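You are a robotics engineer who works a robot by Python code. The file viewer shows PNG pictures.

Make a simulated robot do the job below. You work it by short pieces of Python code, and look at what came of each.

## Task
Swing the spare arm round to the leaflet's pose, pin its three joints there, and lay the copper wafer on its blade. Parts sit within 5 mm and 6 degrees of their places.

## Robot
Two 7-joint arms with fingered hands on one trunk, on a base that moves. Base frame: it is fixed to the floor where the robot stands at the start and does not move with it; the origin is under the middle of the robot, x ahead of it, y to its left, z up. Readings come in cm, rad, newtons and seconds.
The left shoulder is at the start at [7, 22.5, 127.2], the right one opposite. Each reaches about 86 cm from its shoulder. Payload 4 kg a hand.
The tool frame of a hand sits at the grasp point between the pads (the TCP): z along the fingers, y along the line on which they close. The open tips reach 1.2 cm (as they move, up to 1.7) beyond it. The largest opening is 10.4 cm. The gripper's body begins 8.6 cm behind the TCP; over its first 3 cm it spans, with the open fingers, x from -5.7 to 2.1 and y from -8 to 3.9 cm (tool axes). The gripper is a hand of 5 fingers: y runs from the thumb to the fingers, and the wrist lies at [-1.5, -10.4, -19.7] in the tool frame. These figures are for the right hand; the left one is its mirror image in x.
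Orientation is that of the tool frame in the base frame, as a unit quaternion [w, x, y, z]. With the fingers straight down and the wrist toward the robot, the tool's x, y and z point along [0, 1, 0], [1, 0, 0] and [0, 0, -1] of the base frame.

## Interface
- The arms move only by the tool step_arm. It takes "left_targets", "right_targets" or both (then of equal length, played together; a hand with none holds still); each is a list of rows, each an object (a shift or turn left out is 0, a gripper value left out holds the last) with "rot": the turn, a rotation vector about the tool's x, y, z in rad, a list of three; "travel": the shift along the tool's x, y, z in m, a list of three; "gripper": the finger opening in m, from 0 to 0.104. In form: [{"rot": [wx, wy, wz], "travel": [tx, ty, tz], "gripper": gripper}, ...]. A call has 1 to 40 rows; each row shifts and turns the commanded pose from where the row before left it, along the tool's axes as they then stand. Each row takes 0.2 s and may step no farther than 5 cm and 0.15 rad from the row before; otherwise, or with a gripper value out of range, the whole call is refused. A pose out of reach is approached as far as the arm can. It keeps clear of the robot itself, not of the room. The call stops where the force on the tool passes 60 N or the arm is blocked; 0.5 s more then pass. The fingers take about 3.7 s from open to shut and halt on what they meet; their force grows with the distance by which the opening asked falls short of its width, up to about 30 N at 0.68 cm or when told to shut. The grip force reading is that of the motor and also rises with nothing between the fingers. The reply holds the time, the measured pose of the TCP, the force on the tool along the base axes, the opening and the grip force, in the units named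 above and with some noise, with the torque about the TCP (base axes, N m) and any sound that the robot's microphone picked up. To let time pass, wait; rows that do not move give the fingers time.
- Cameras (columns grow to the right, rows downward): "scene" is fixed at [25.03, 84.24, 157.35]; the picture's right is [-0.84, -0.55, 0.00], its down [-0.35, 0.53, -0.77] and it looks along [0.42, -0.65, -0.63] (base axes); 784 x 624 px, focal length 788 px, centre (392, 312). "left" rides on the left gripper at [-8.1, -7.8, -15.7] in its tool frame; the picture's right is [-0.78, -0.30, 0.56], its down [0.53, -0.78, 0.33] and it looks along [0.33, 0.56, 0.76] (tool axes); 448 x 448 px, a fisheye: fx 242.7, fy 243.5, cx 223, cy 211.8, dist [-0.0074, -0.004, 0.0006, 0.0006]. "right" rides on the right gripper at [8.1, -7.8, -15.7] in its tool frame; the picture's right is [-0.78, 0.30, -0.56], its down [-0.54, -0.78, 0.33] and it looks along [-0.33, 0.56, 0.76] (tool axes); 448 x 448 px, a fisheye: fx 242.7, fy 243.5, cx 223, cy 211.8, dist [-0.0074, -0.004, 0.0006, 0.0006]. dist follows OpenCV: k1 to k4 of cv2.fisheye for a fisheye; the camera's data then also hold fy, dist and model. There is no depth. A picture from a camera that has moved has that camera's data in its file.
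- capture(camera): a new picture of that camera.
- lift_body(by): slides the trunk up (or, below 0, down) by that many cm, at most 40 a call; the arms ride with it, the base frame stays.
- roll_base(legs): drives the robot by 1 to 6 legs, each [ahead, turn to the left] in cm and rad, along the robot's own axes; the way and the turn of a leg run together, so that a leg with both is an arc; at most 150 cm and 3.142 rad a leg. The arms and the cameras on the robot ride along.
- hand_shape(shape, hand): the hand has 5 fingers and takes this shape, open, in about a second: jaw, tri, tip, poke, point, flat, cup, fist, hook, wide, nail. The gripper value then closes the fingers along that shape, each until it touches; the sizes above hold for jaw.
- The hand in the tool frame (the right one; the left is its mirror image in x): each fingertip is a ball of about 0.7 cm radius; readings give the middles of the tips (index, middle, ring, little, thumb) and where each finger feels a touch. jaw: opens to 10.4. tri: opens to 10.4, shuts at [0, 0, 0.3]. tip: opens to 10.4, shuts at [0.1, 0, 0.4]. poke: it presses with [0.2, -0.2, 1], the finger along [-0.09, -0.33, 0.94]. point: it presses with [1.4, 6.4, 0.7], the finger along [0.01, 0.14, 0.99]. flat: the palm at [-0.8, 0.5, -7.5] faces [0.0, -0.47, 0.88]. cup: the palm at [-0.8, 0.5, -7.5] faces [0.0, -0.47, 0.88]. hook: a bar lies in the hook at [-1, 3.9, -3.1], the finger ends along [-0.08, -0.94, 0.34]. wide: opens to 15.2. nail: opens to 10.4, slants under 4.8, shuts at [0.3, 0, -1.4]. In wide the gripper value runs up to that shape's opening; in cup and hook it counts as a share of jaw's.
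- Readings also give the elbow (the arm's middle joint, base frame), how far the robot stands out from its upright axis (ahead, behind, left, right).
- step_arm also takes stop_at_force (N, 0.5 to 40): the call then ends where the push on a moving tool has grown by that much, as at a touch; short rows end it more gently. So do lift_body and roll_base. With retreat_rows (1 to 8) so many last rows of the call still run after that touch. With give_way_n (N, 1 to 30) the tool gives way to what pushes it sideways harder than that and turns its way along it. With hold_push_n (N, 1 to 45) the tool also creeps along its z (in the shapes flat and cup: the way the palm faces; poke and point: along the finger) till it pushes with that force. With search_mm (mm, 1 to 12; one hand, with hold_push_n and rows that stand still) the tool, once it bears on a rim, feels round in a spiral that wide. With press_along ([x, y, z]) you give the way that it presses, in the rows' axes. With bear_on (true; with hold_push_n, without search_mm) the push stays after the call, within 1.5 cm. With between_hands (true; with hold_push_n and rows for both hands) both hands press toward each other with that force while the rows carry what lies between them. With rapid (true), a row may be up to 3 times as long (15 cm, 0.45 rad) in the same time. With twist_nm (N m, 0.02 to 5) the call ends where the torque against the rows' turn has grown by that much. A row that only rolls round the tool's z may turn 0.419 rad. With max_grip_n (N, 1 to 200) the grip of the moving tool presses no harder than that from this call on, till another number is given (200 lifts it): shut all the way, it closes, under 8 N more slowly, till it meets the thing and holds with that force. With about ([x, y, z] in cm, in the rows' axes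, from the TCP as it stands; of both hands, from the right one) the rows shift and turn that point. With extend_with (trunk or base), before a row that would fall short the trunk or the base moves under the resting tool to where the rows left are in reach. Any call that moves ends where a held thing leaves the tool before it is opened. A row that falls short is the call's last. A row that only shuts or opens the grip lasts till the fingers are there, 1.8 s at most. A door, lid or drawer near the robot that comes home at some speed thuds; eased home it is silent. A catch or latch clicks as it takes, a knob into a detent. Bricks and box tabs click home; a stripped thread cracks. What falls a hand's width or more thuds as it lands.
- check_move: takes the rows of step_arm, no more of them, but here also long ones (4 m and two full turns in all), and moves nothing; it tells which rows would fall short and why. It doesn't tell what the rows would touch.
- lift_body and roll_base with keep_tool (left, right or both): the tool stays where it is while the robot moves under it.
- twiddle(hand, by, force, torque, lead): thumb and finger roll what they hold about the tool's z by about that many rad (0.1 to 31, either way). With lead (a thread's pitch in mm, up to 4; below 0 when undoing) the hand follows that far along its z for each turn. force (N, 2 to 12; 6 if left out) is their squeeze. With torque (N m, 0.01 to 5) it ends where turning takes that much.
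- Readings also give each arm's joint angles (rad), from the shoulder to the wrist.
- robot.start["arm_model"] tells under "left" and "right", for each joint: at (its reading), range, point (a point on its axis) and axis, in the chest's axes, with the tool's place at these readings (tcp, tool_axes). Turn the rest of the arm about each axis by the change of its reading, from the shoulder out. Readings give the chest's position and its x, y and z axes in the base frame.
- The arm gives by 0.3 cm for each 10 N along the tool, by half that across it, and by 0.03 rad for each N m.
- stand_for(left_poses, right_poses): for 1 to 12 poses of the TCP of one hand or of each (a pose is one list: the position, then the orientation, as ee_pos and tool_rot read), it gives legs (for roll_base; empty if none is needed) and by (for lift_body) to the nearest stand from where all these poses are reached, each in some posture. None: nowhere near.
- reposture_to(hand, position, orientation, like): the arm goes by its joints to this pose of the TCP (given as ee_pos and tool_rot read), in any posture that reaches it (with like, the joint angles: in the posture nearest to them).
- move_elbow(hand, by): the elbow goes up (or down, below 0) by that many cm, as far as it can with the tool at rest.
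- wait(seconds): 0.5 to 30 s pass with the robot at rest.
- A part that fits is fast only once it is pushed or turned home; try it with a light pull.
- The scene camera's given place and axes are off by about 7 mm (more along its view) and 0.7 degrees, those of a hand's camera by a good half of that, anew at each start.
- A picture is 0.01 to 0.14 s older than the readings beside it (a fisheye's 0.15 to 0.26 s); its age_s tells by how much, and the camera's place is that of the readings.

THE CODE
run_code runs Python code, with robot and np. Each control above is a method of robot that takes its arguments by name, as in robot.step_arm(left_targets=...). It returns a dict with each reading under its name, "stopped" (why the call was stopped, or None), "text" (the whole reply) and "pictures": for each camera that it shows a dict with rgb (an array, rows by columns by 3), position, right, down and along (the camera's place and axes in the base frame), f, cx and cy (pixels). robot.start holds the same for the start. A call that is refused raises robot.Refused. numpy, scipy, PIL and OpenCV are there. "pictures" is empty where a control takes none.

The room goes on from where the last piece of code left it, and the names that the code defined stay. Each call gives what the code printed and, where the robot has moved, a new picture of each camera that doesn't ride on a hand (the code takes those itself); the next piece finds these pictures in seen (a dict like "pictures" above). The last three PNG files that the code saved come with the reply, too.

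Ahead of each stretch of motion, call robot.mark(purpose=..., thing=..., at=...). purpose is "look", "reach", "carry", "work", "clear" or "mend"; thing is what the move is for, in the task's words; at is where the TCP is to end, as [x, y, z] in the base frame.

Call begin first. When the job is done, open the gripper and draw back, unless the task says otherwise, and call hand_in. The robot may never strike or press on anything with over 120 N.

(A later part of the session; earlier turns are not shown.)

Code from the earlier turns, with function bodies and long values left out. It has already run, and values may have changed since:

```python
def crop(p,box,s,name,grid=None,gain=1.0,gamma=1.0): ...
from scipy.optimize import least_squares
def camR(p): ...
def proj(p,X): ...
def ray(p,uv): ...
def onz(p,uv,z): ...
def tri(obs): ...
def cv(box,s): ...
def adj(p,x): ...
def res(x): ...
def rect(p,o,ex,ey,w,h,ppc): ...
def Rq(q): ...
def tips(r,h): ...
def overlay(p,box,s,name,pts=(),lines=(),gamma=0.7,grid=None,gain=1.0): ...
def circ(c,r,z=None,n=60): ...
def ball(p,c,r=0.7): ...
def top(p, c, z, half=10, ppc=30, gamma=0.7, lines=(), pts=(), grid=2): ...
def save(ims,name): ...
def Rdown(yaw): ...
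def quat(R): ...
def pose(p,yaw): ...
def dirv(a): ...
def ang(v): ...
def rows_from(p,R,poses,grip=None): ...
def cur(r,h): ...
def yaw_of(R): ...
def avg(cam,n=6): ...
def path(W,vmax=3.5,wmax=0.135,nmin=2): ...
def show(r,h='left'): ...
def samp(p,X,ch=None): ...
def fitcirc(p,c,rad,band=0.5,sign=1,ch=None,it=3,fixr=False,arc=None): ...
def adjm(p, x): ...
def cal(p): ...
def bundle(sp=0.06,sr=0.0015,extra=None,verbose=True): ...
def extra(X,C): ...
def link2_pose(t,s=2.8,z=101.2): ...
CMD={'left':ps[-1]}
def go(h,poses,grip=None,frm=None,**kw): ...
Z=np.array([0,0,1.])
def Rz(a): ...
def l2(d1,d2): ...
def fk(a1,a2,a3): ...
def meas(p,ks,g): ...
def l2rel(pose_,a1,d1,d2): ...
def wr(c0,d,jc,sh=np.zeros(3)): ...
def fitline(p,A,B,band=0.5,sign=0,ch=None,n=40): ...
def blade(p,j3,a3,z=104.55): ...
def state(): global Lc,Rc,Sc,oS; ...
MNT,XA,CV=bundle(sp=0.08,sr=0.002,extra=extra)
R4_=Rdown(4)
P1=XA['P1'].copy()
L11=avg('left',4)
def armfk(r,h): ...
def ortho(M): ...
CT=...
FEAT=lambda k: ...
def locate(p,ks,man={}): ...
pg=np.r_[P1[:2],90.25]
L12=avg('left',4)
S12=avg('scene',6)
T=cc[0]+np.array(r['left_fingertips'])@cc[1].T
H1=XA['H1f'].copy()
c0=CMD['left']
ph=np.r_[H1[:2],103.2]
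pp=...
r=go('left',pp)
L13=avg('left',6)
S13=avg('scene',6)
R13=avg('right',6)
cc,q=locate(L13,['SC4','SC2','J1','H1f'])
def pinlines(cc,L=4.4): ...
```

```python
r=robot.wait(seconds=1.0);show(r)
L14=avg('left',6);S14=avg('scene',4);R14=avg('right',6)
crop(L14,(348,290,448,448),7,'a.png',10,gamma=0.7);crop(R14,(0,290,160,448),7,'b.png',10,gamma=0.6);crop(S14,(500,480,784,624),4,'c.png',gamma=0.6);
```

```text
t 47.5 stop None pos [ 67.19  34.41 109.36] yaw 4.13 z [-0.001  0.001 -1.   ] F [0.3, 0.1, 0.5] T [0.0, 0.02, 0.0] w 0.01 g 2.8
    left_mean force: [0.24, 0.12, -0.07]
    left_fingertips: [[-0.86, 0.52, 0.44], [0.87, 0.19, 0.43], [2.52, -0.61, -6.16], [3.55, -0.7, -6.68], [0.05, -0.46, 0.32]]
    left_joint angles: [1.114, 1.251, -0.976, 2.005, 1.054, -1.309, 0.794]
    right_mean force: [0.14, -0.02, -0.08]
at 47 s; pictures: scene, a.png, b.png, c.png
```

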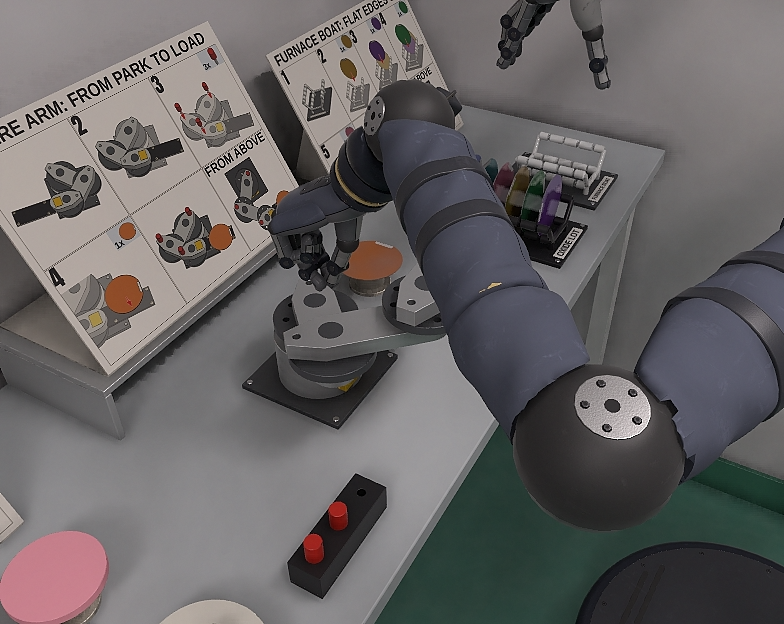

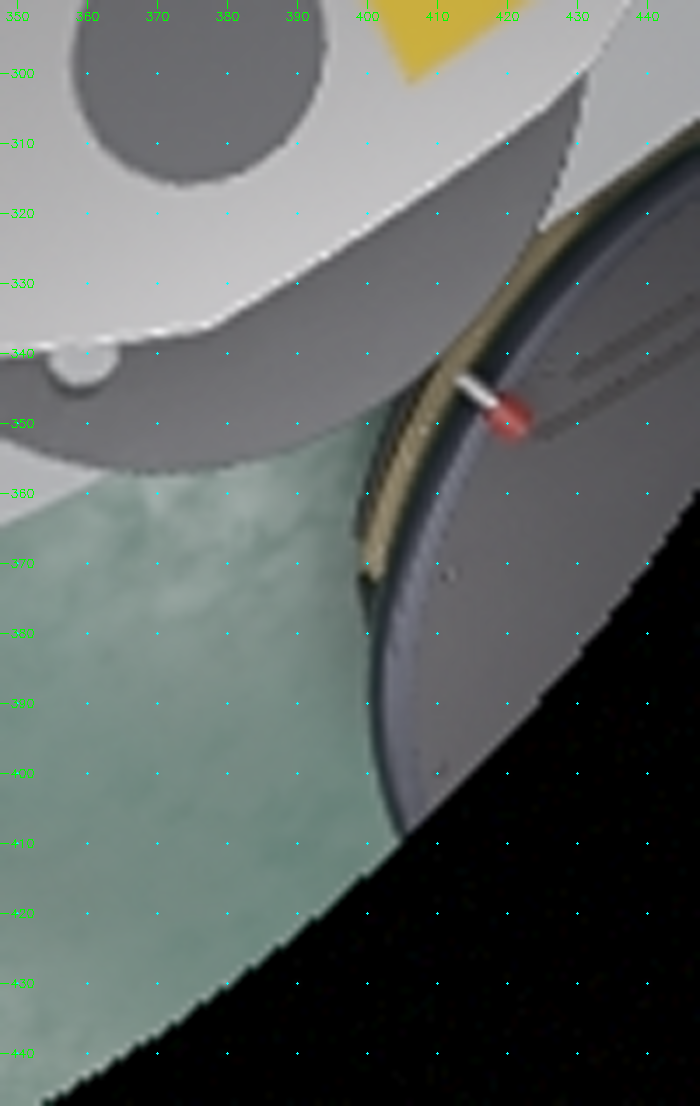

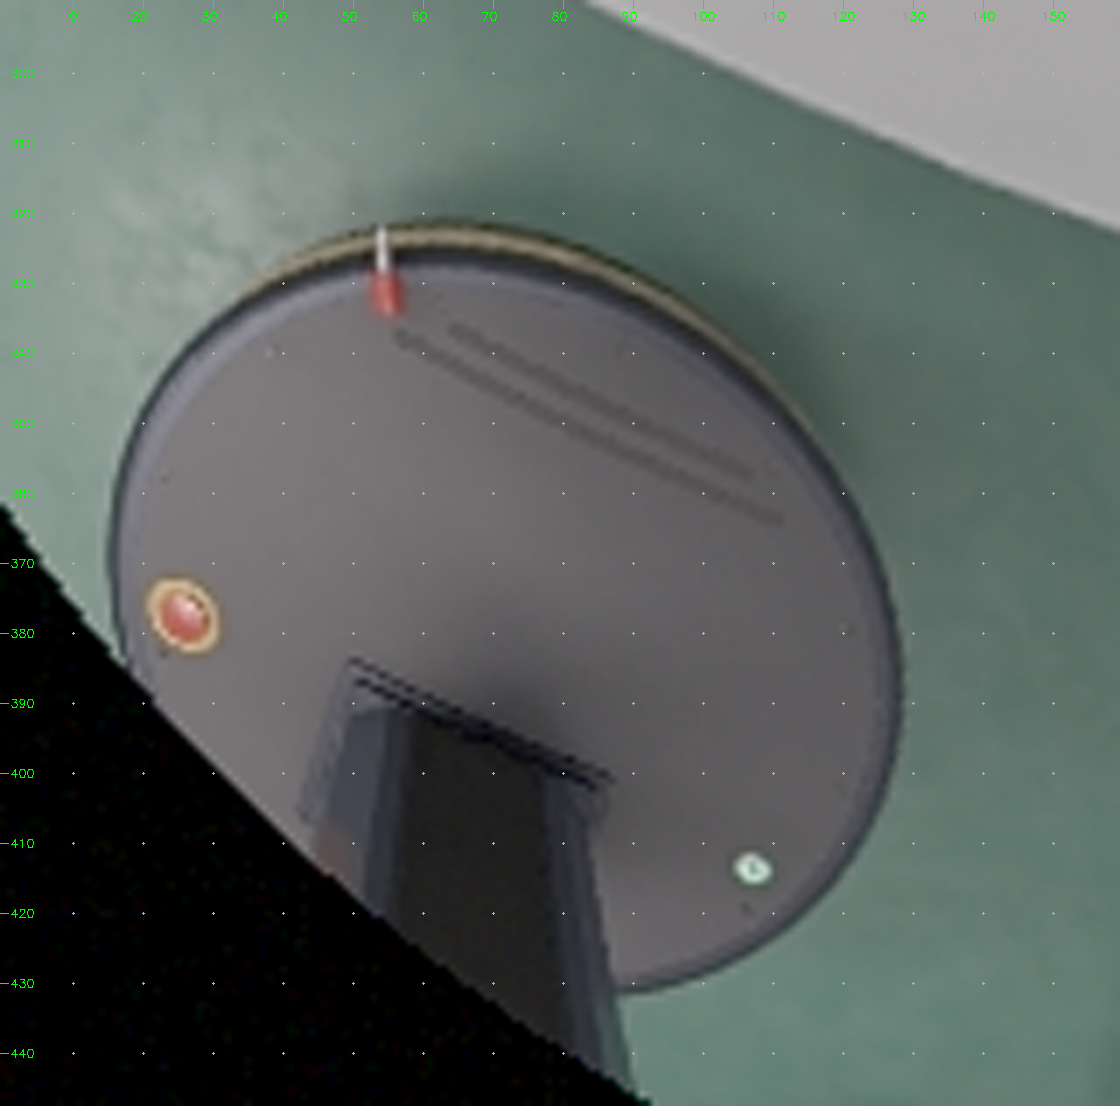

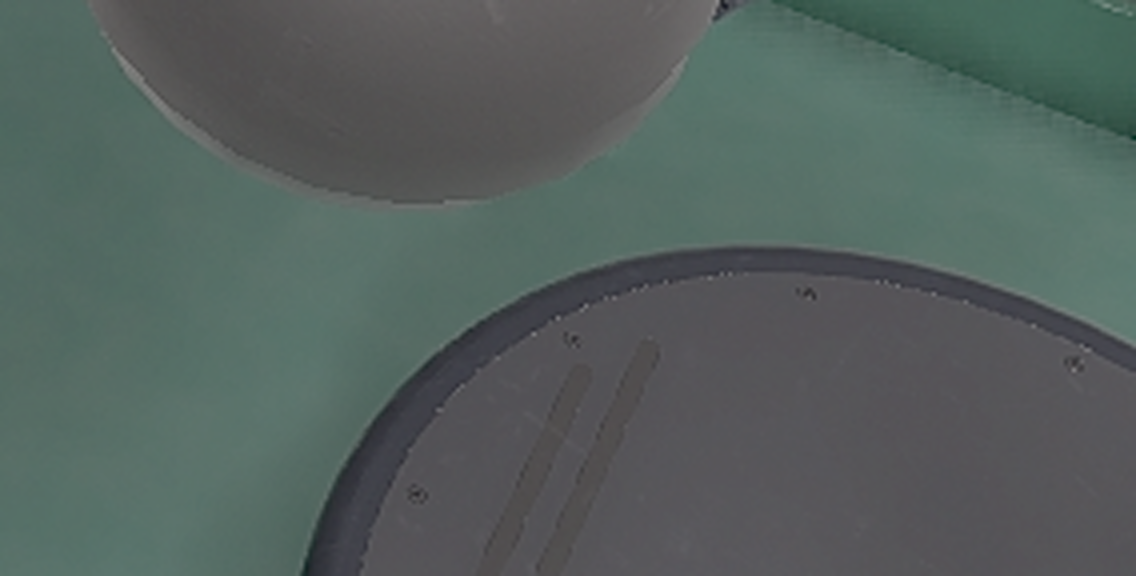

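```python
fa=cv((348,290),7);fb=cv((0,290),7)
qL,qR=cal(L14),cal(R14)
Hd=tri([(qL,np.array(fa(510,418))),(qR,np.array(fb(386,293)))]);Tp=tri([(qL,np.array(fa(457,376))),(qR,np.array(fb(381,227)))])
print(Hd,Tp)
fc=cv((500,480),4)
print('stripe ends',tri([(cal(S14),np.array(fc(582,368))),(qR,np.array(fb(752,474)))]),tri([(cal(S14),np.array(fc(651,342))),(qR,np.array(fb(782,521)))]))
for z in (20,22,24,26,28,30): print(z,onz(qR,[fb(386,293),fb(381,227)],z).round(1).tolist(),onz(qL,[fa(510,418),fa(457,376)],z).round(1).tolist())
meas(S14,['J1','J2','H2','H3'],(138.6,229,275.5));meas(L14,['J1','J2','J3','H3'],(138.6,229,275.5));
crop(L14,(305,290,385,360),12,'a.png');
```

```text
(array([33.35631081, 14.66448522, 29.51844695]), [array([-0.1,  0.4]), array([ 0.3, -0.1])]) (array([36.7030633 , 16.574153  , 28.13219889]), [array([-0.1,  0.3]), array([ 0.2, -0.1])])
stripe ends (array([ 33.05078058, -10.40159419,  25.88733896]), [array([0.6, 0. ]), array([-0. , -0.2])]) (array([ 30.85539746, -13.24298621,  26.21287977]), [array([0.3, 0. ]), array([-0. , -0.1])])
20 [[31.7, 15.1, 20.0], [35.6, 17.1, 20.0]] [[30.8, 13.4, 20.0], [34.8, 15.7, 20.0]]
22 [[32.1, 15.0, 22.0], [35.8, 17.0, 22.0]] [[31.3, 13.7, 22.0], [35.3, 15.9, 22.0]]
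24 [[32.4, 14.9, 24.0], [36.1, 16.9, 24.0]] [[31.9, 13.9, 24.0], [35.8, 16.1, 24.0]]
26 [[32.7, 14.9, 26.0], [36.3, 16.8, 26.0]] [[32.5, 14.2, 26.0], [36.3, 16.3, 26.0]]
28 [[33.0, 14.8, 28.0], [36.6, 16.7, 28.0]] [[33.0, 14.4, 28.0], [36.8, 16.5, 28.0]]
30 [[33.3, 14.7, 30.0], [36.8, 16.6, 30.0]] [[33.6, 14.6, 30.0], [37.3, 16.7, 30.0]]
   scene J1 [75.83 26.94 97.36] 1.4 0.016
   scene J2 [ 67.53  34.23 101.59] 1.4 0.013
   scene H2 [ 69.98  37.1  101.59] 0.45 0.019
   scene H3 [ 59.91  29.76 105.76] 0.45 0.013
      J1 J2 11.04 138.73
      H2 J2 3.78 229.6
   left J1 [75.71 26.78 97.36] 1.39 0.015
   left J2 [ 67.41  34.01 101.59] 1.39 0.011
   left J3 [ 60.16  25.76 105.76] 1.39 0.006
   left H3 [ 59.79  29.55 105.76] 0.46 0.008
      J1 J2 11.01 138.95
      J2 J3 10.98 228.7
      H3 J3 3.8 275.64
at 47 s; pictures: a.png
```

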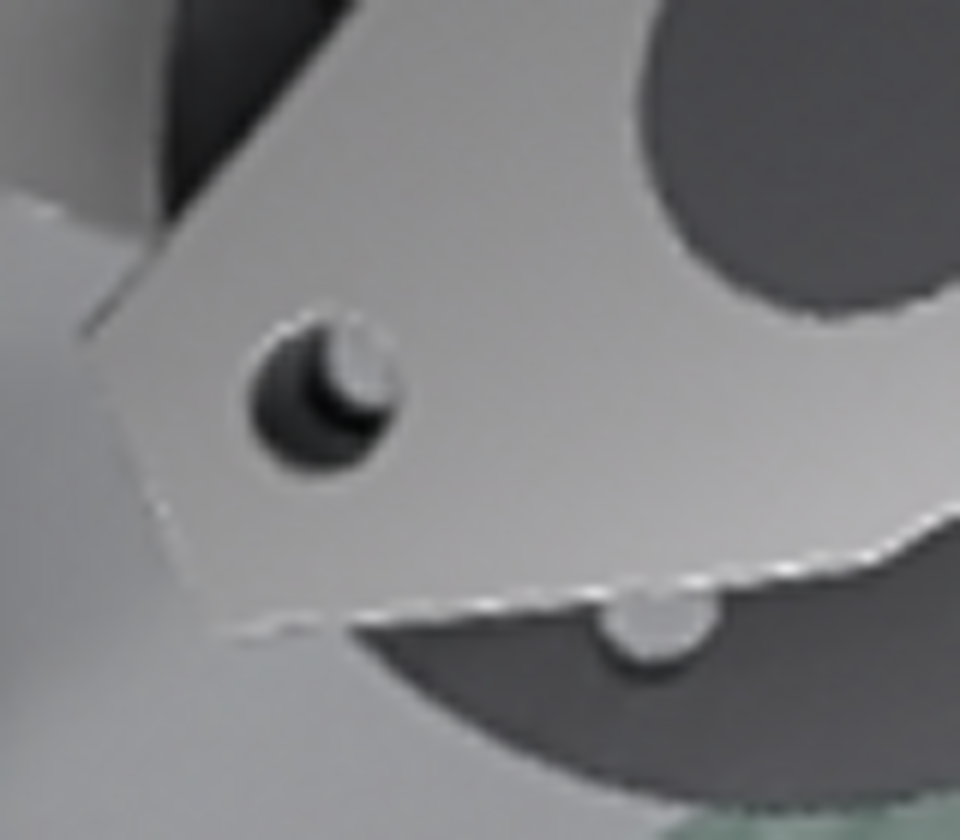

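```python
P2=XA['P2'].copy();pg=np.r_[P2[:2],90.3]
robot.mark(purpose='reach',thing='pin',at=[float(v) for v in pg])
CMD['left']=cur(r,'left');c0=CMD['left']
pp=path([c0,(np.array([60.5,43.5,106.5]),R4_),(pg+Z*8,R4_),(pg+Z*2.6,R4_)],vmax=3.0)
r=go('left',pp,grip=3.8)
L15=avg('left',4)
cc,q=locate(L15,['SC1','SC2','P2','SC3'])
T=cc[0]+np.array(r['left_fingertips'])@cc[1].T
overlay(q,(130,150,330,350),5,'a.png',T,[circ(P2,0.95)]);
```

```text
t 50.1 stop None pos [57.78 46.47 92.96] yaw 4.13 z [-0.001  0.001 -1.   ] F [0.6, 0.4, -0.2] T [0.03, 0.0, -0.01] w 3.72 g 0.0
    left_fingertips: [[-0.98, 2.57, 0.37], [0.84, 2.62, 0.34], [2.52, -0.78, -5.59], [3.63, -0.8, -6.18], [0.04, -2.69, 0.33]]
    left_joint angles: [0.749, 1.632, -1.271, 1.965, 0.859, -0.548, 0.85]
    left joints allow a turn about the tool's z of: [0.0, -2.443]
    err [-0.16 -0.29  0.06] [0.08 0.08 0.13]
   skip SC3 0.27 0.03
   locate [ 0.149  0.037 -0.122  0.001  0.001 -0.002] res [ 0.1  0.1  0.   0.2 -0.1 -0.2] tcp [57.92 46.47 92.95] yaw 4.09 [-0.001  0.003 -1.   ]
at 50 s; pictures: scene, a.png
```

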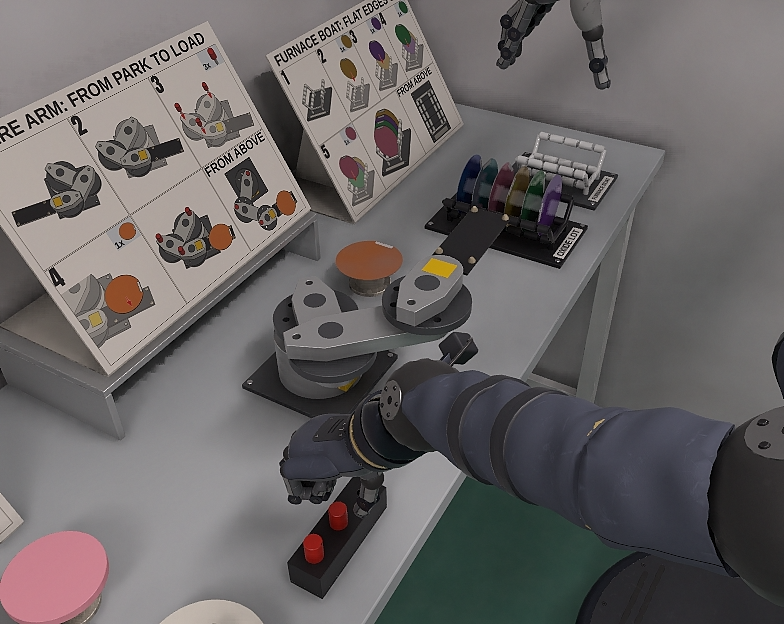

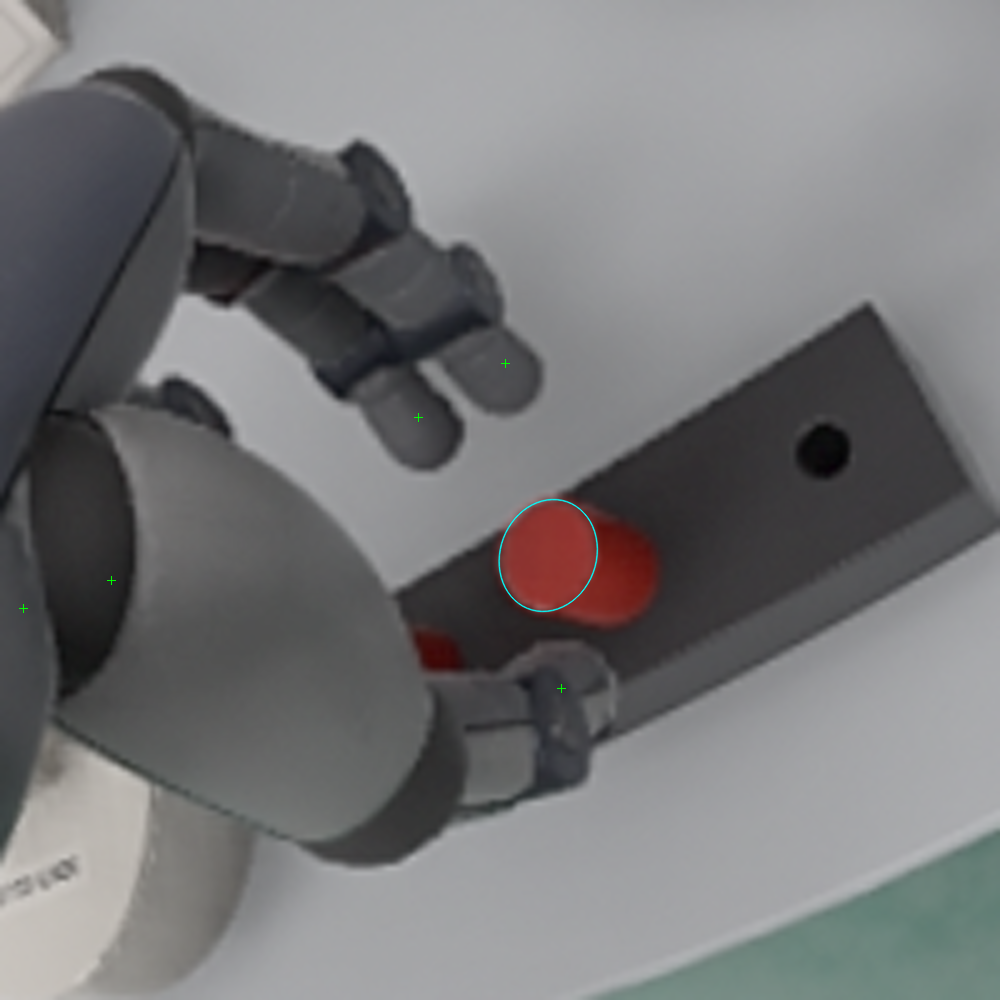

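```python
CMD['left']=cc;pg=np.r_[P2[:2],90.2]
r=go('left',[(pg+Z*1.7,R4_),(pg+Z*0.6,R4_),(pg,R4_)],grip=3.0,stop_at_force=5)
r=go('left',[CMD['left']],grip=0.0,max_grip_n=5)
La=avg('left',3)
def cr(p,name='t.png',box=(180,215,290,315),s=6): return crop(p,box,s,name,gamma=0.6)
save([cr(La)],'a.png')
```

```text
t 51.7 stop None pos [57.82 46.78 90.17] yaw 4.13 z [-0.001  0.001 -1.   ] F [1.0, 0.3, -0.1] T [-0.04, 0.02, 0.02] w 2.77 g 0.1
    left_fingertips: [[-0.81, 2.23, 0.48], [0.87, 2.19, 0.43], [2.51, -0.69, -5.45], [3.55, -0.67, -6.2], [-0.06, -2.22, 0.25]]
    left_joint angles: [0.716, 1.588, -1.3, 1.909, 0.778, -0.496, 0.904]
    left joints allow a turn about the tool's z of: [0.0, -2.618]
    err [-0.12  0.02 -0.03] [0.08 0.08 0.13]
t 53.2 stop None pos [57.83 46.78 90.2 ] yaw 4.13 z [-0.001  0.001 -1.   ] F [0.1, 0.5, 0.4] T [0.0, -0.01, 0.01] w 0.88 g 4.0
    left_mean force: [-0.05, 0.08, 0.27]
    left_fingertips: [[-0.92, 1.34, 0.5], [0.8, 0.98, 0.45], [2.38, -0.7, -5.93], [3.6, -0.71, -6.44], [-0.02, -1.52, 0.35]]
    left_touch: [[-0.55, 0.8, 0.52], [0.5, 0.61, 0.47], -, -, [-0.11, -0.84, 0.27]]
    left_joint angles: [0.716, 1.59, -1.3, 1.909, 0.778, -0.496, 0.904]
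    right_mean force: [0.17, -0.01, -0.2]
    left joints allow a turn about the tool's z of: [0.0, -2.618]
    err [-0.11  0.02  0.  ] [0.08 0.08 0.13]
at 53 s; pictures: scene, t.png, a.png
```

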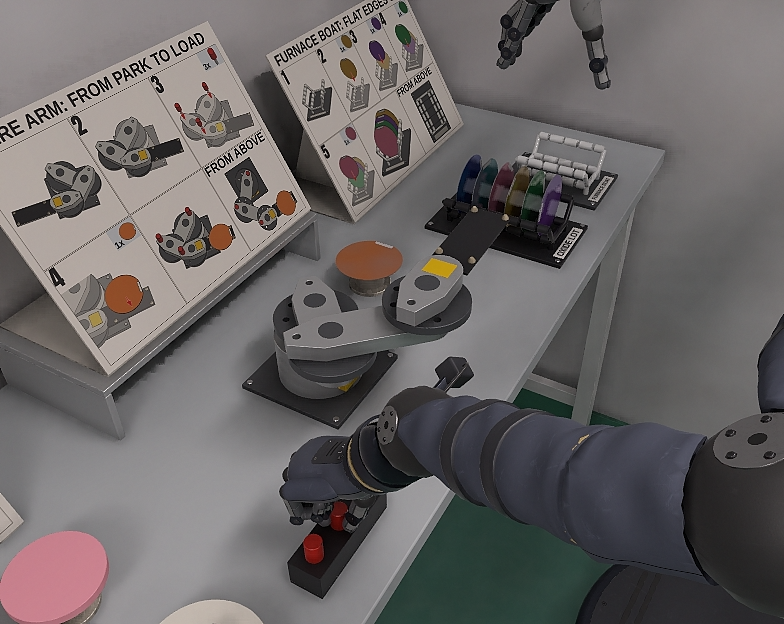

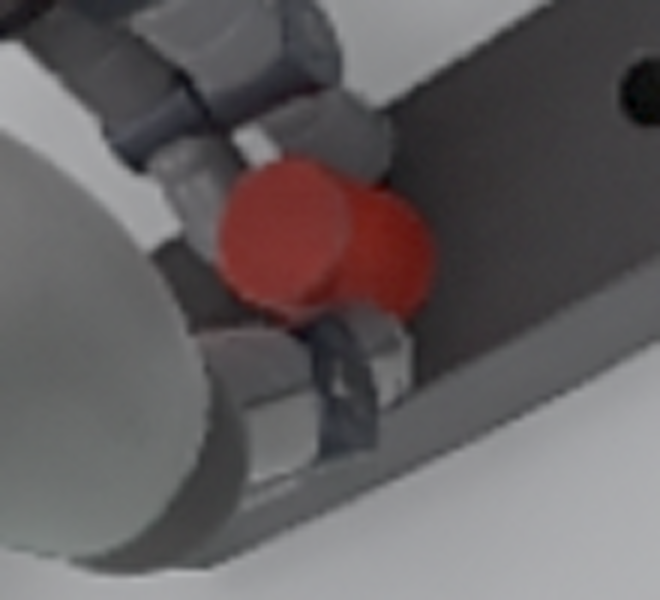

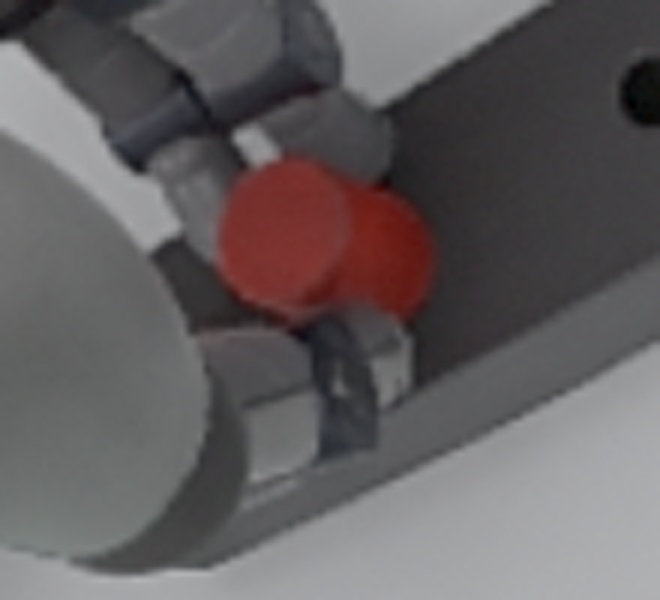

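```python
robot.mark(purpose='carry',thing='pin',at=[float(H1[0]),float(H1[1]),98.8])
c0=CMD['left']
r=go('left',[(c0[0]+Z*z,c0[1]) for z in (0.4,0.8,1.0)])
Lb=avg('left',3)
r=robot.wait(seconds=2);show(r)
Lc=avg('left',3)
def toolcam(p):
    t,Rc_=CT[p['cam']];F=np.diag([1,-1,-1.]) # tool frame flipped so that z is up
    q=dict(p);q['position']=F@t;q['right'],q['down'],q['along']=(F@Rc_).T;return cal(q)
def pintop(p,z=0.7):
    c_,rr,e=fitcirc(toolcam(p),[0,0,z],0.95,0.4,-1,[1,-.3,-.3],it=4,arc=(-110,110));return (c_*[1,-1,-1]).round(2),round(rr,2),round(e,3)
for p in (L12,La,Lb,Lc): print(pintop(p))
save([[cr(L12),cr(La)],[cr(Lb),cr(Lc)]],'t.png')
```

```text
t 54.1 stop None pos [58.   46.92 91.05] yaw 4.13 z [-0.001  0.001 -1.   ] F [0.2, 0.8, -0.1] T [-0.01, 0.04, 0.02] w 0.87 g 3.6
    left_fingertips: [[-0.84, 1.2, 0.5], [0.84, 1.0, 0.37], [2.5, -0.75, -6.05], [3.58, -0.65, -6.66], [-0.02, -1.52, 0.35]]
    left_touch: [[-0.67, 0.85, 0.52], [0.5, 0.51, 0.4], -, -, [0.03, -1.01, 0.35]]
    left_joint angles: [0.724, 1.604, -1.286, 1.923, 0.817, -0.511, 0.873]
    left joints allow a turn about the tool's z of: [0.0, -2.443]
    err [ 0.06  0.16 -0.15] [0.08 0.08 0.13]
t 56.1 stop None pos [57.99 46.89 91.03] yaw 4.13 z [-0.001  0.001 -1.   ] F [1.5, 0.2, 0.0] T [-0.03, 0.0, 0.01] w 0.87 g 3.5
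    left_mean force: [0.04, -0.03, -0.34]
    left_fingertips: [[-0.84, 1.2, 0.5], [0.84, 1.0, 0.37], [2.5, -0.75, -6.05], [3.58, -0.65, -6.66], [-0.02, -1.52, 0.35]]
    left_touch: [[-0.75, 0.84, 0.55], [0.51, 0.55, 0.4], -, -, [-0.18, -1.0, 0.32]]
    left_joint angles: [0.724, 1.604, -1.286, 1.923, 0.817, -0.511, 0.873]
    right_mean force: [0.18, -0.03, 0.19]
(array([ 0.1 ,  0.13, -0.7 ]), np.float64(0.94), np.float64(0.02))
(array([-0.23, -0.16, -0.7 ]), np.float64(0.96), np.float64(0.02))
(array([-0.23, -0.19, -0.7 ]), np.float64(0.96), np.float64(0.014))
(array([-0.2 , -0.19, -0.7 ]), np.float64(0.94), np.float64(0.012))
at 56 s; pictures: scene, t.png
```

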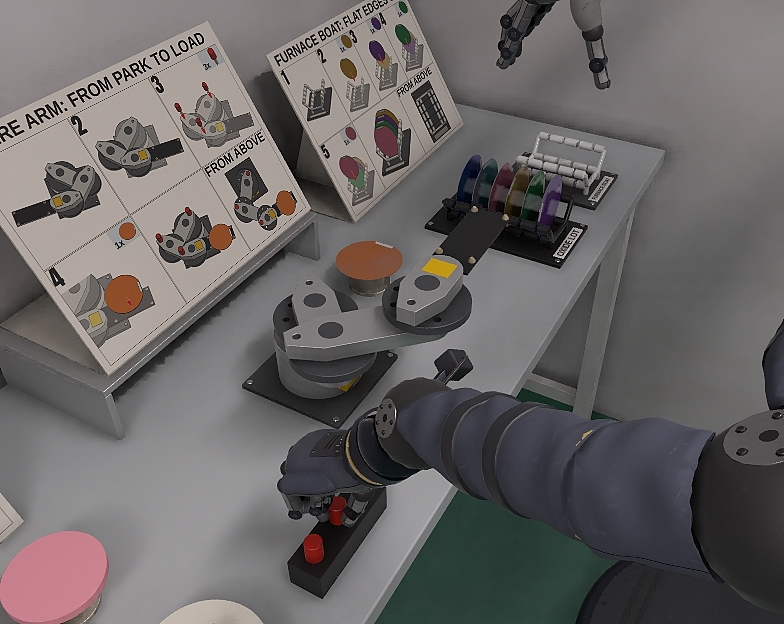

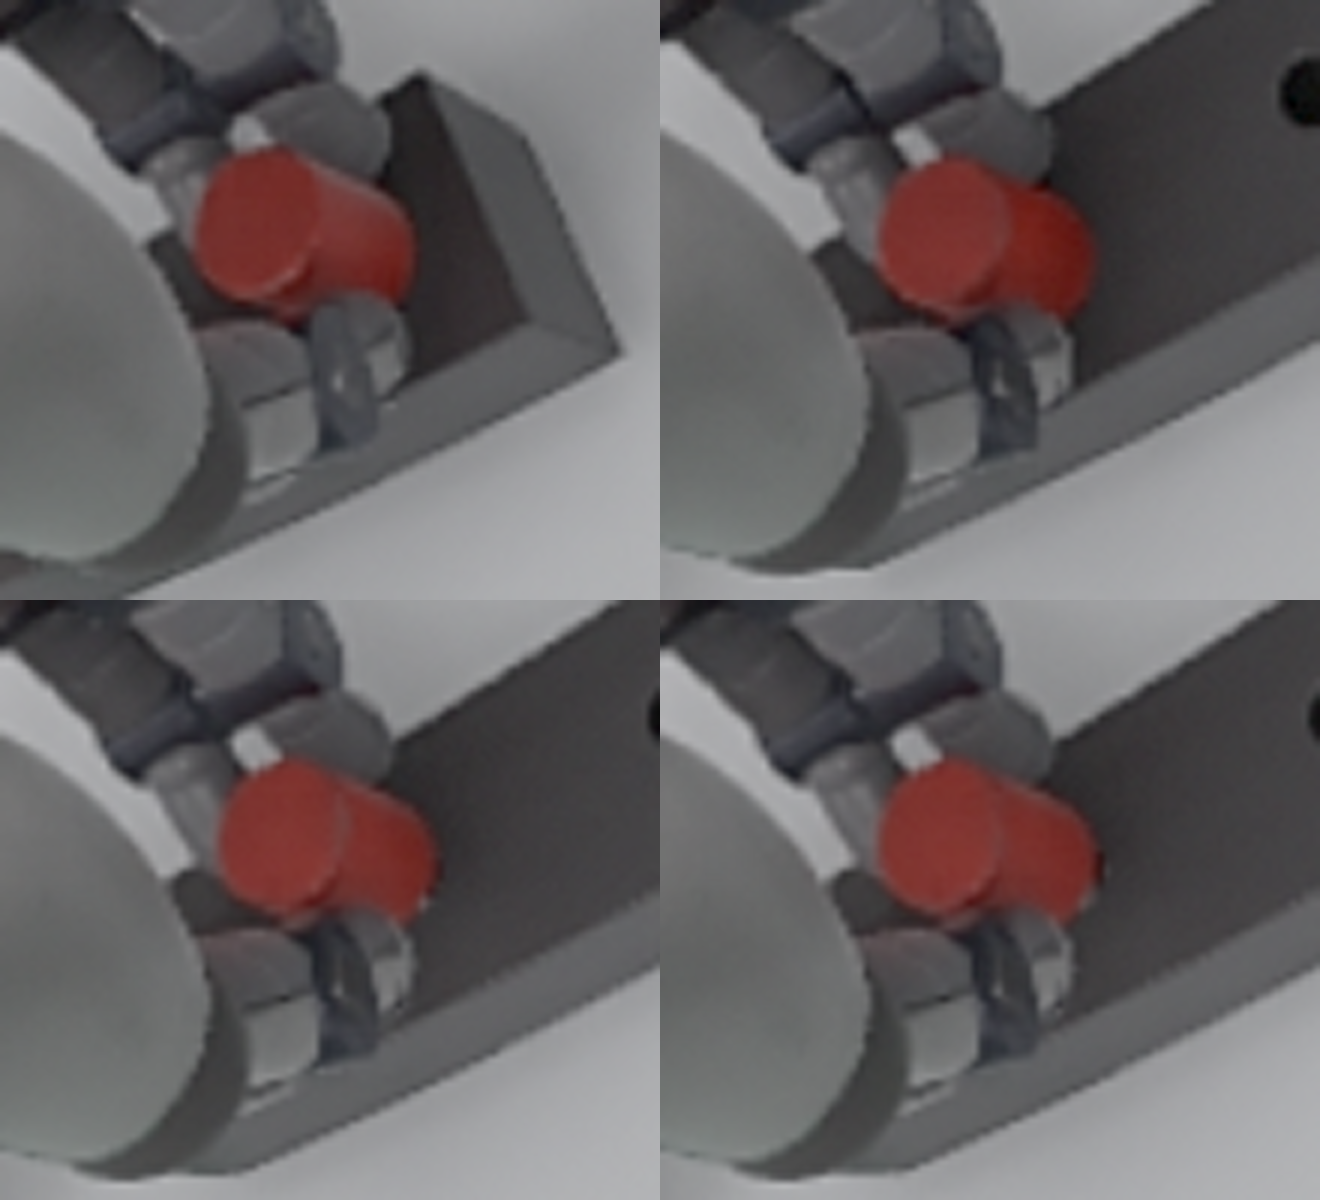

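```python
c0=CMD['left']
r=go('left',[(c0[0]+Z*z,c0[1]) for z in (0.5,1.3,2.1,2.9,3.4)])
Ld=avg('left',3);Sd=avg('scene',4)
r=robot.wait(seconds=1);show(r)
Le=avg('left',3)
for p in (Ld,Le): print(pintop(p))
save([cr(Ld),cr(Le)],'a.png');crop(Sd,(270,420,400,560),8,'t.png',gamma=0.6);
```

```text
t 57.5 stop None pos [57.78 46.92 94.6 ] yaw 4.13 z [-0.001  0.001 -1.   ] F [-1.5, 0.9, 0.3] T [0.01, 0.03, -0.01] w 0.87 g 3.6
    left_fingertips: [[-0.84, 1.2, 0.5], [0.84, 1.0, 0.37], [2.5, -0.75, -6.05], [3.58, -0.65, -6.66], [-0.02, -1.52, 0.35]]
    left_touch: [[-0.62, 0.73, 0.54], [0.43, 0.58, 0.37], -, -, [-0.12, -0.99, 0.3]]
    left_joint angles: [0.752, 1.66, -1.23, 1.974, 0.941, -0.565, 0.78]
    left joints allow a turn about the tool's z of: [0.0, -2.443]
    err [-0.16  0.16 -0.  ] [0.08 0.08 0.13]
t 58.5 stop None pos [57.78 46.92 94.56] yaw 4.13 z [-0.001  0.001 -1.   ] F [-0.3, 0.4, -0.1] T [0.02, 0.02, 0.04] w 0.87 g 3.3
    left_mean force: [0.14, -0.24, -0.38]
    left_fingertips: [[-0.84, 1.2, 0.5], [0.84, 1.0, 0.37], [2.5, -0.75, -6.05], [3.58, -0.65, -6.66], [-0.02, -1.52, 0.35]]
    left_touch: [[-0.68, 0.81, 0.46], [0.54, 0.61, 0.36], -, -, [-0.15, -1.0, 0.31]]
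    left_joint angles: [0.752, 1.66, -1.23, 1.974, 0.941, -0.564, 0.782]
    right_mean force: [-0.33, 0.15, -0.03]
(array([-0.26, -0.14, -0.7 ]), np.float64(0.93), np.float64(0.027))
(array([-0.27, -0.14, -0.7 ]), np.float64(0.93), np.float64(0.031))
at 59 s; pictures: scene, a.png, t.png
```

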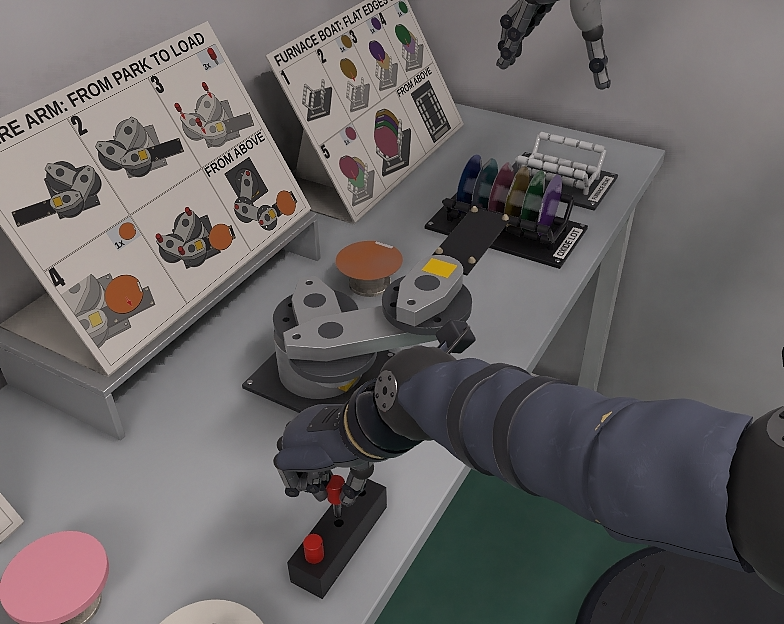

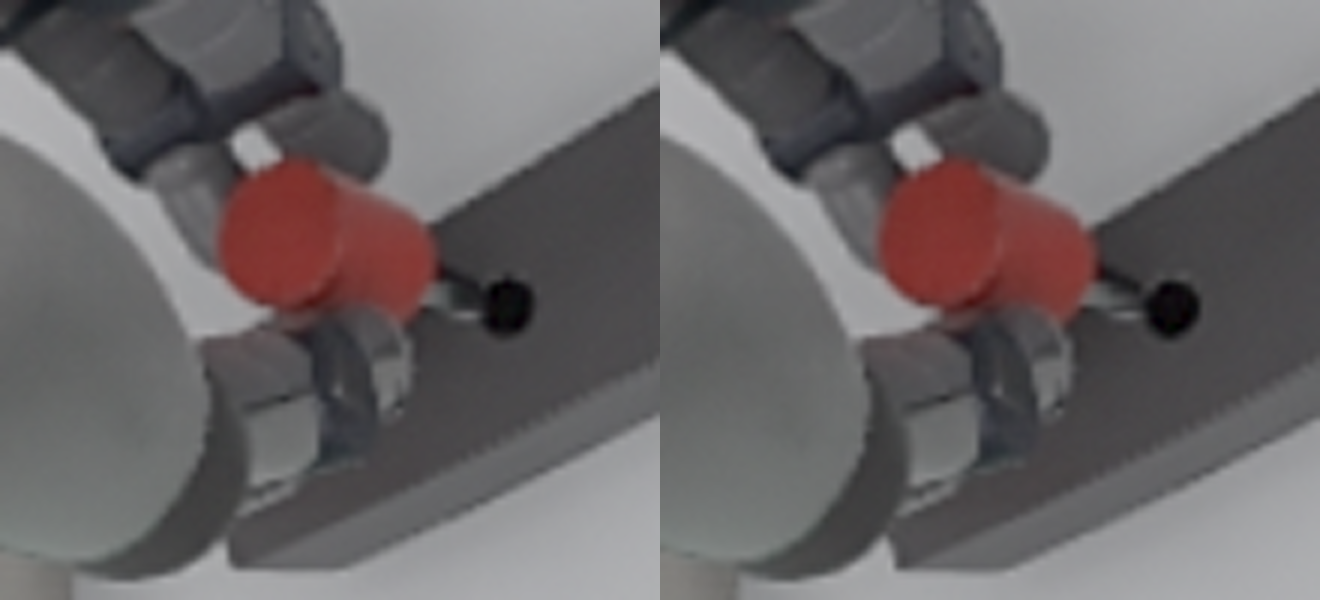

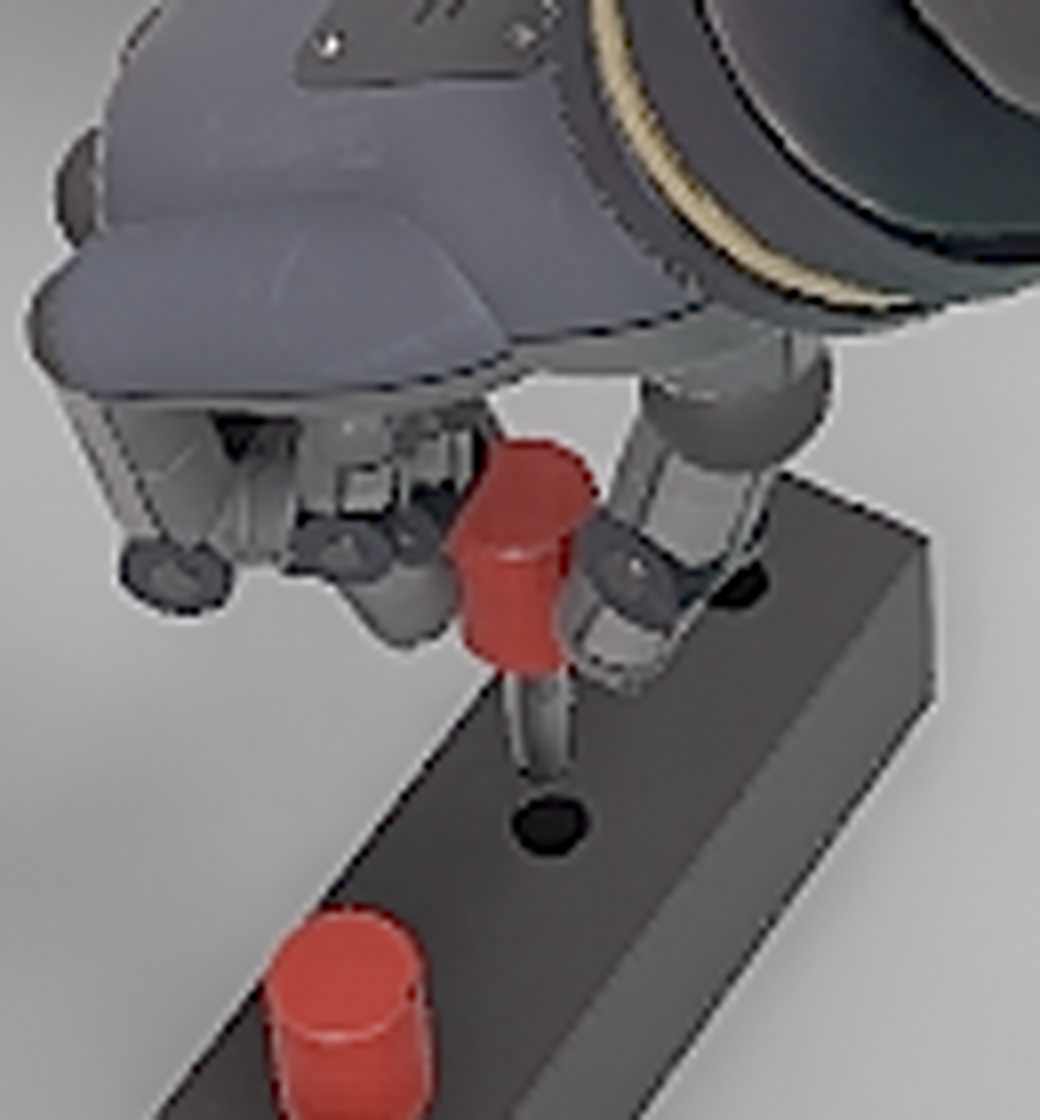

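```python
c0=CMD['left'];ph=np.r_[H1[:2]+[0.05,0.15],103.0]
pp=path([c0,(c0[0]+Z*7,R4_),(np.array([64.5,39.7,108.5]),R4_),(np.array([74.5,28.8,108.0]),R4_),(ph,R4_)],vmax=2.2)
r=go('left',pp)
def look(ks,hole,box_s,box_r):
    global La,Sa,Ra,cc,qa
    La=avg('left',6);Sa=avg('scene',6);Ra=avg('right',6)
    cc,qa=locate(La,ks);print(pintop(La))
    vert=[np.array([hole,hole+Z*6]),circ(hole,.45)]
    def bx(q,w):
        u=proj(q,hole+Z*2.5)[0].astype(int);return (max(u[0]-w,0),u[1]-w,max(u[0]-w,0)+2*w,u[1]+w)
    global BX
    BX=[bx(qa,40),bx(cal(Sa),40),bx(cal(Ra),20)];print(BX)
    ims=[overlay(qa,BX[0],8,'t.png',[],vert),overlay(cal(Sa),BX[1],8,'t.png',[],vert),overlay(cal(Ra),BX[2],16,'t.png',[],vert)]
    raw=[crop(La,BX[0],8,'t.png',gamma=.7),crop(Sa,BX[1],8,'t.png',gamma=.7),crop(Ra,BX[2],16,'t.png',gamma=.6)]
    save([ims,raw],'t.png')
look(['SC4','SC2','J1'],H1,None,None)
```

```text
t 63.3 stop None pos [ 78.8   25.04 102.94] yaw 4.13 z [-0.001  0.001 -1.   ] F [0.6, -0.9, 0.9] T [0.01, -0.02, 0.01] w 0.85 g 3.6
    left_fingertips: [[-0.84, 1.2, 0.5], [0.69, 1.05, 0.43], [2.51, -0.55, -6.24], [3.58, -0.65, -6.66], [-0.02, -1.54, 0.46]]
    left_touch: [[-0.68, 0.79, 0.53], [0.37, 0.63, 0.45], -, -, [-0.14, -0.96, 0.27]]
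    left_joint angles: [1.133, 0.773, -1.07, 1.595, 0.801, -1.297, 0.81]
    left joints allow a turn about the tool's z of: [1.92, -2.094]
    err [ 0.1   0.43 -0.06] [0.08 0.08 0.13]
   locate [ 0.139  0.147  0.078  0.001  0.001 -0.001] res [ 0.2  0.1 -0.1  0.2 -0.1 -0.3] tcp [ 78.85  25.03 103.03] yaw 4.04 [-0.001  0.001 -1.   ]
(array([-0.26, -0.27, -0.7 ]), np.float64(1.03), np.float64(0.048))
[(np.int64(214), np.int64(220), np.int64(294), np.int64(300)), (np.int64(267), np.int64(226), np.int64(347), np.int64(306)), (np.int64(81), np.int64(108), np.int64(121), np.int64(148))]
at 63 s; pictures: scene, t.png
```

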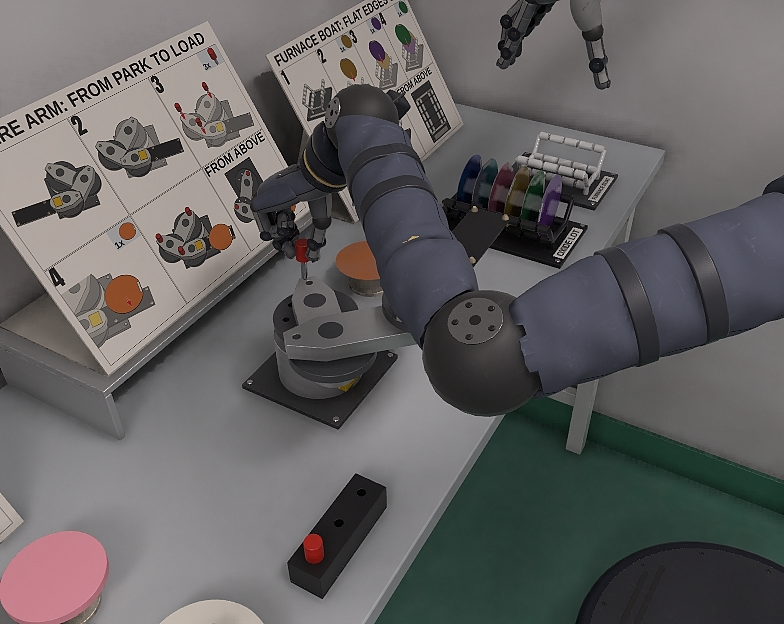

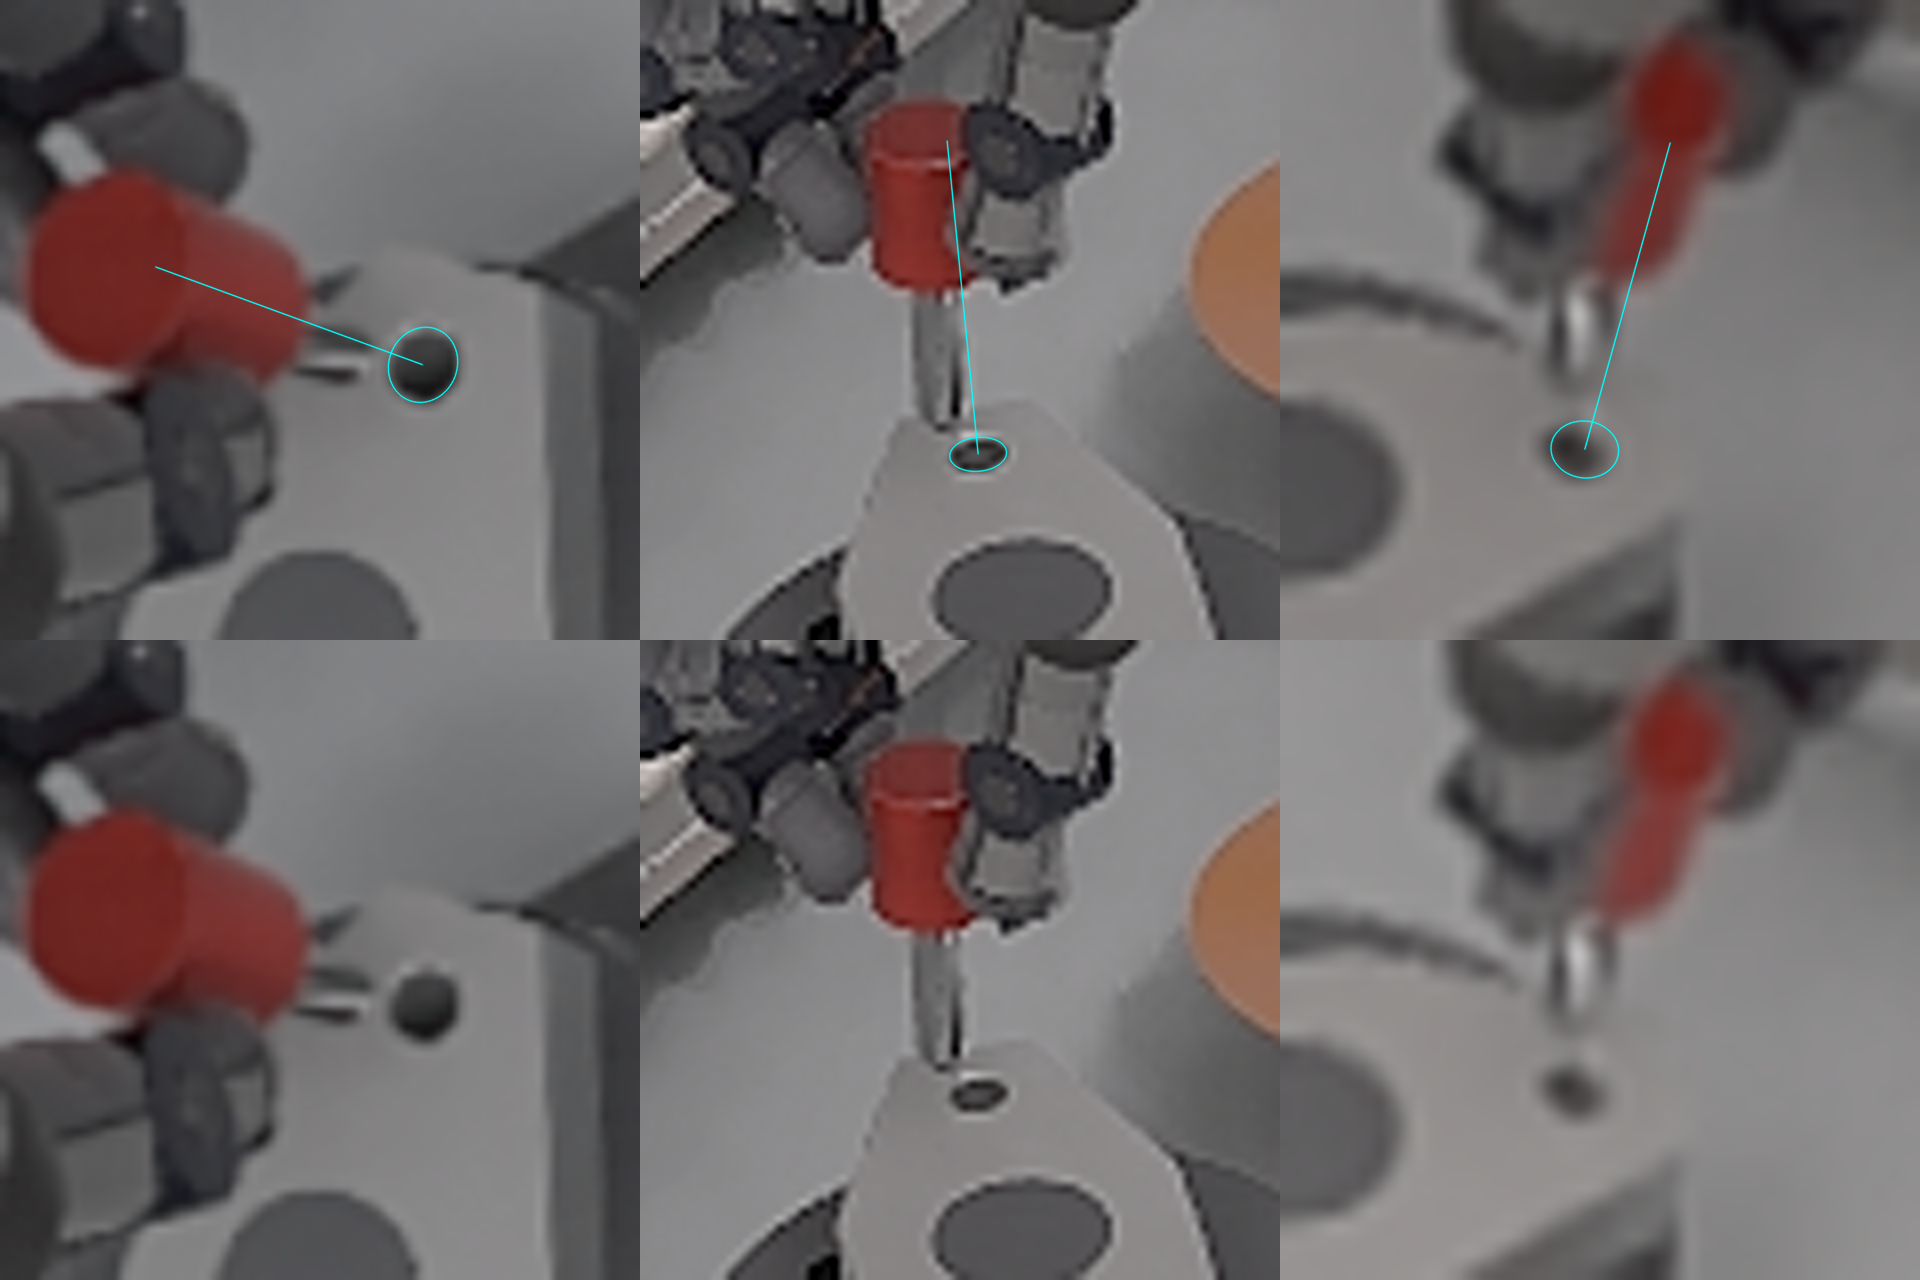

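```python
def pin3(l_top,l_tip,s_top,s_tip,hole):
    fl=cv(BX[0],8);fs=cv(BX[1],8)
    A,e=tri([(qa,np.array(fl(*l_top))),(cal(Sa),np.array(fs(s_top[0]-640,s_top[1])))]);print('top',(A-hole).round(2),e,'tool',(cc[1].T@(A-cc[0])).round(2))
    B,e=tri([(qa,np.array(fl(*l_tip))),(cal(Sa),np.array(fs(s_tip[0]-640,s_tip[1])))]);print('tip',(B-hole).round(2),e,'tool',(cc[1].T@(B-cc[0])).round(2))
    print('len',np.linalg.norm(A-B),'tilt',np.degrees(np.arccos((A-B)[2]/np.linalg.norm(A-B))))
    return A,B
A,B=pin3((107,269),(355,362),(920,132),(941,423),H1)
```

```text
top [0.13 0.37 6.28] [array([-0.5, -0.6]), array([0.4, 0.3])] tool [-0.19 -0.08 -0.6 ]
tip [0.17 0.51 0.82] [array([-0.5, -0.5]), array([0.5, 0.2])] tool [-0.06 -0.02  4.85]
len 5.45424564882272 tilt 1.5087928484052635
at 63 s; pictures: none, as the robot has not moved
```

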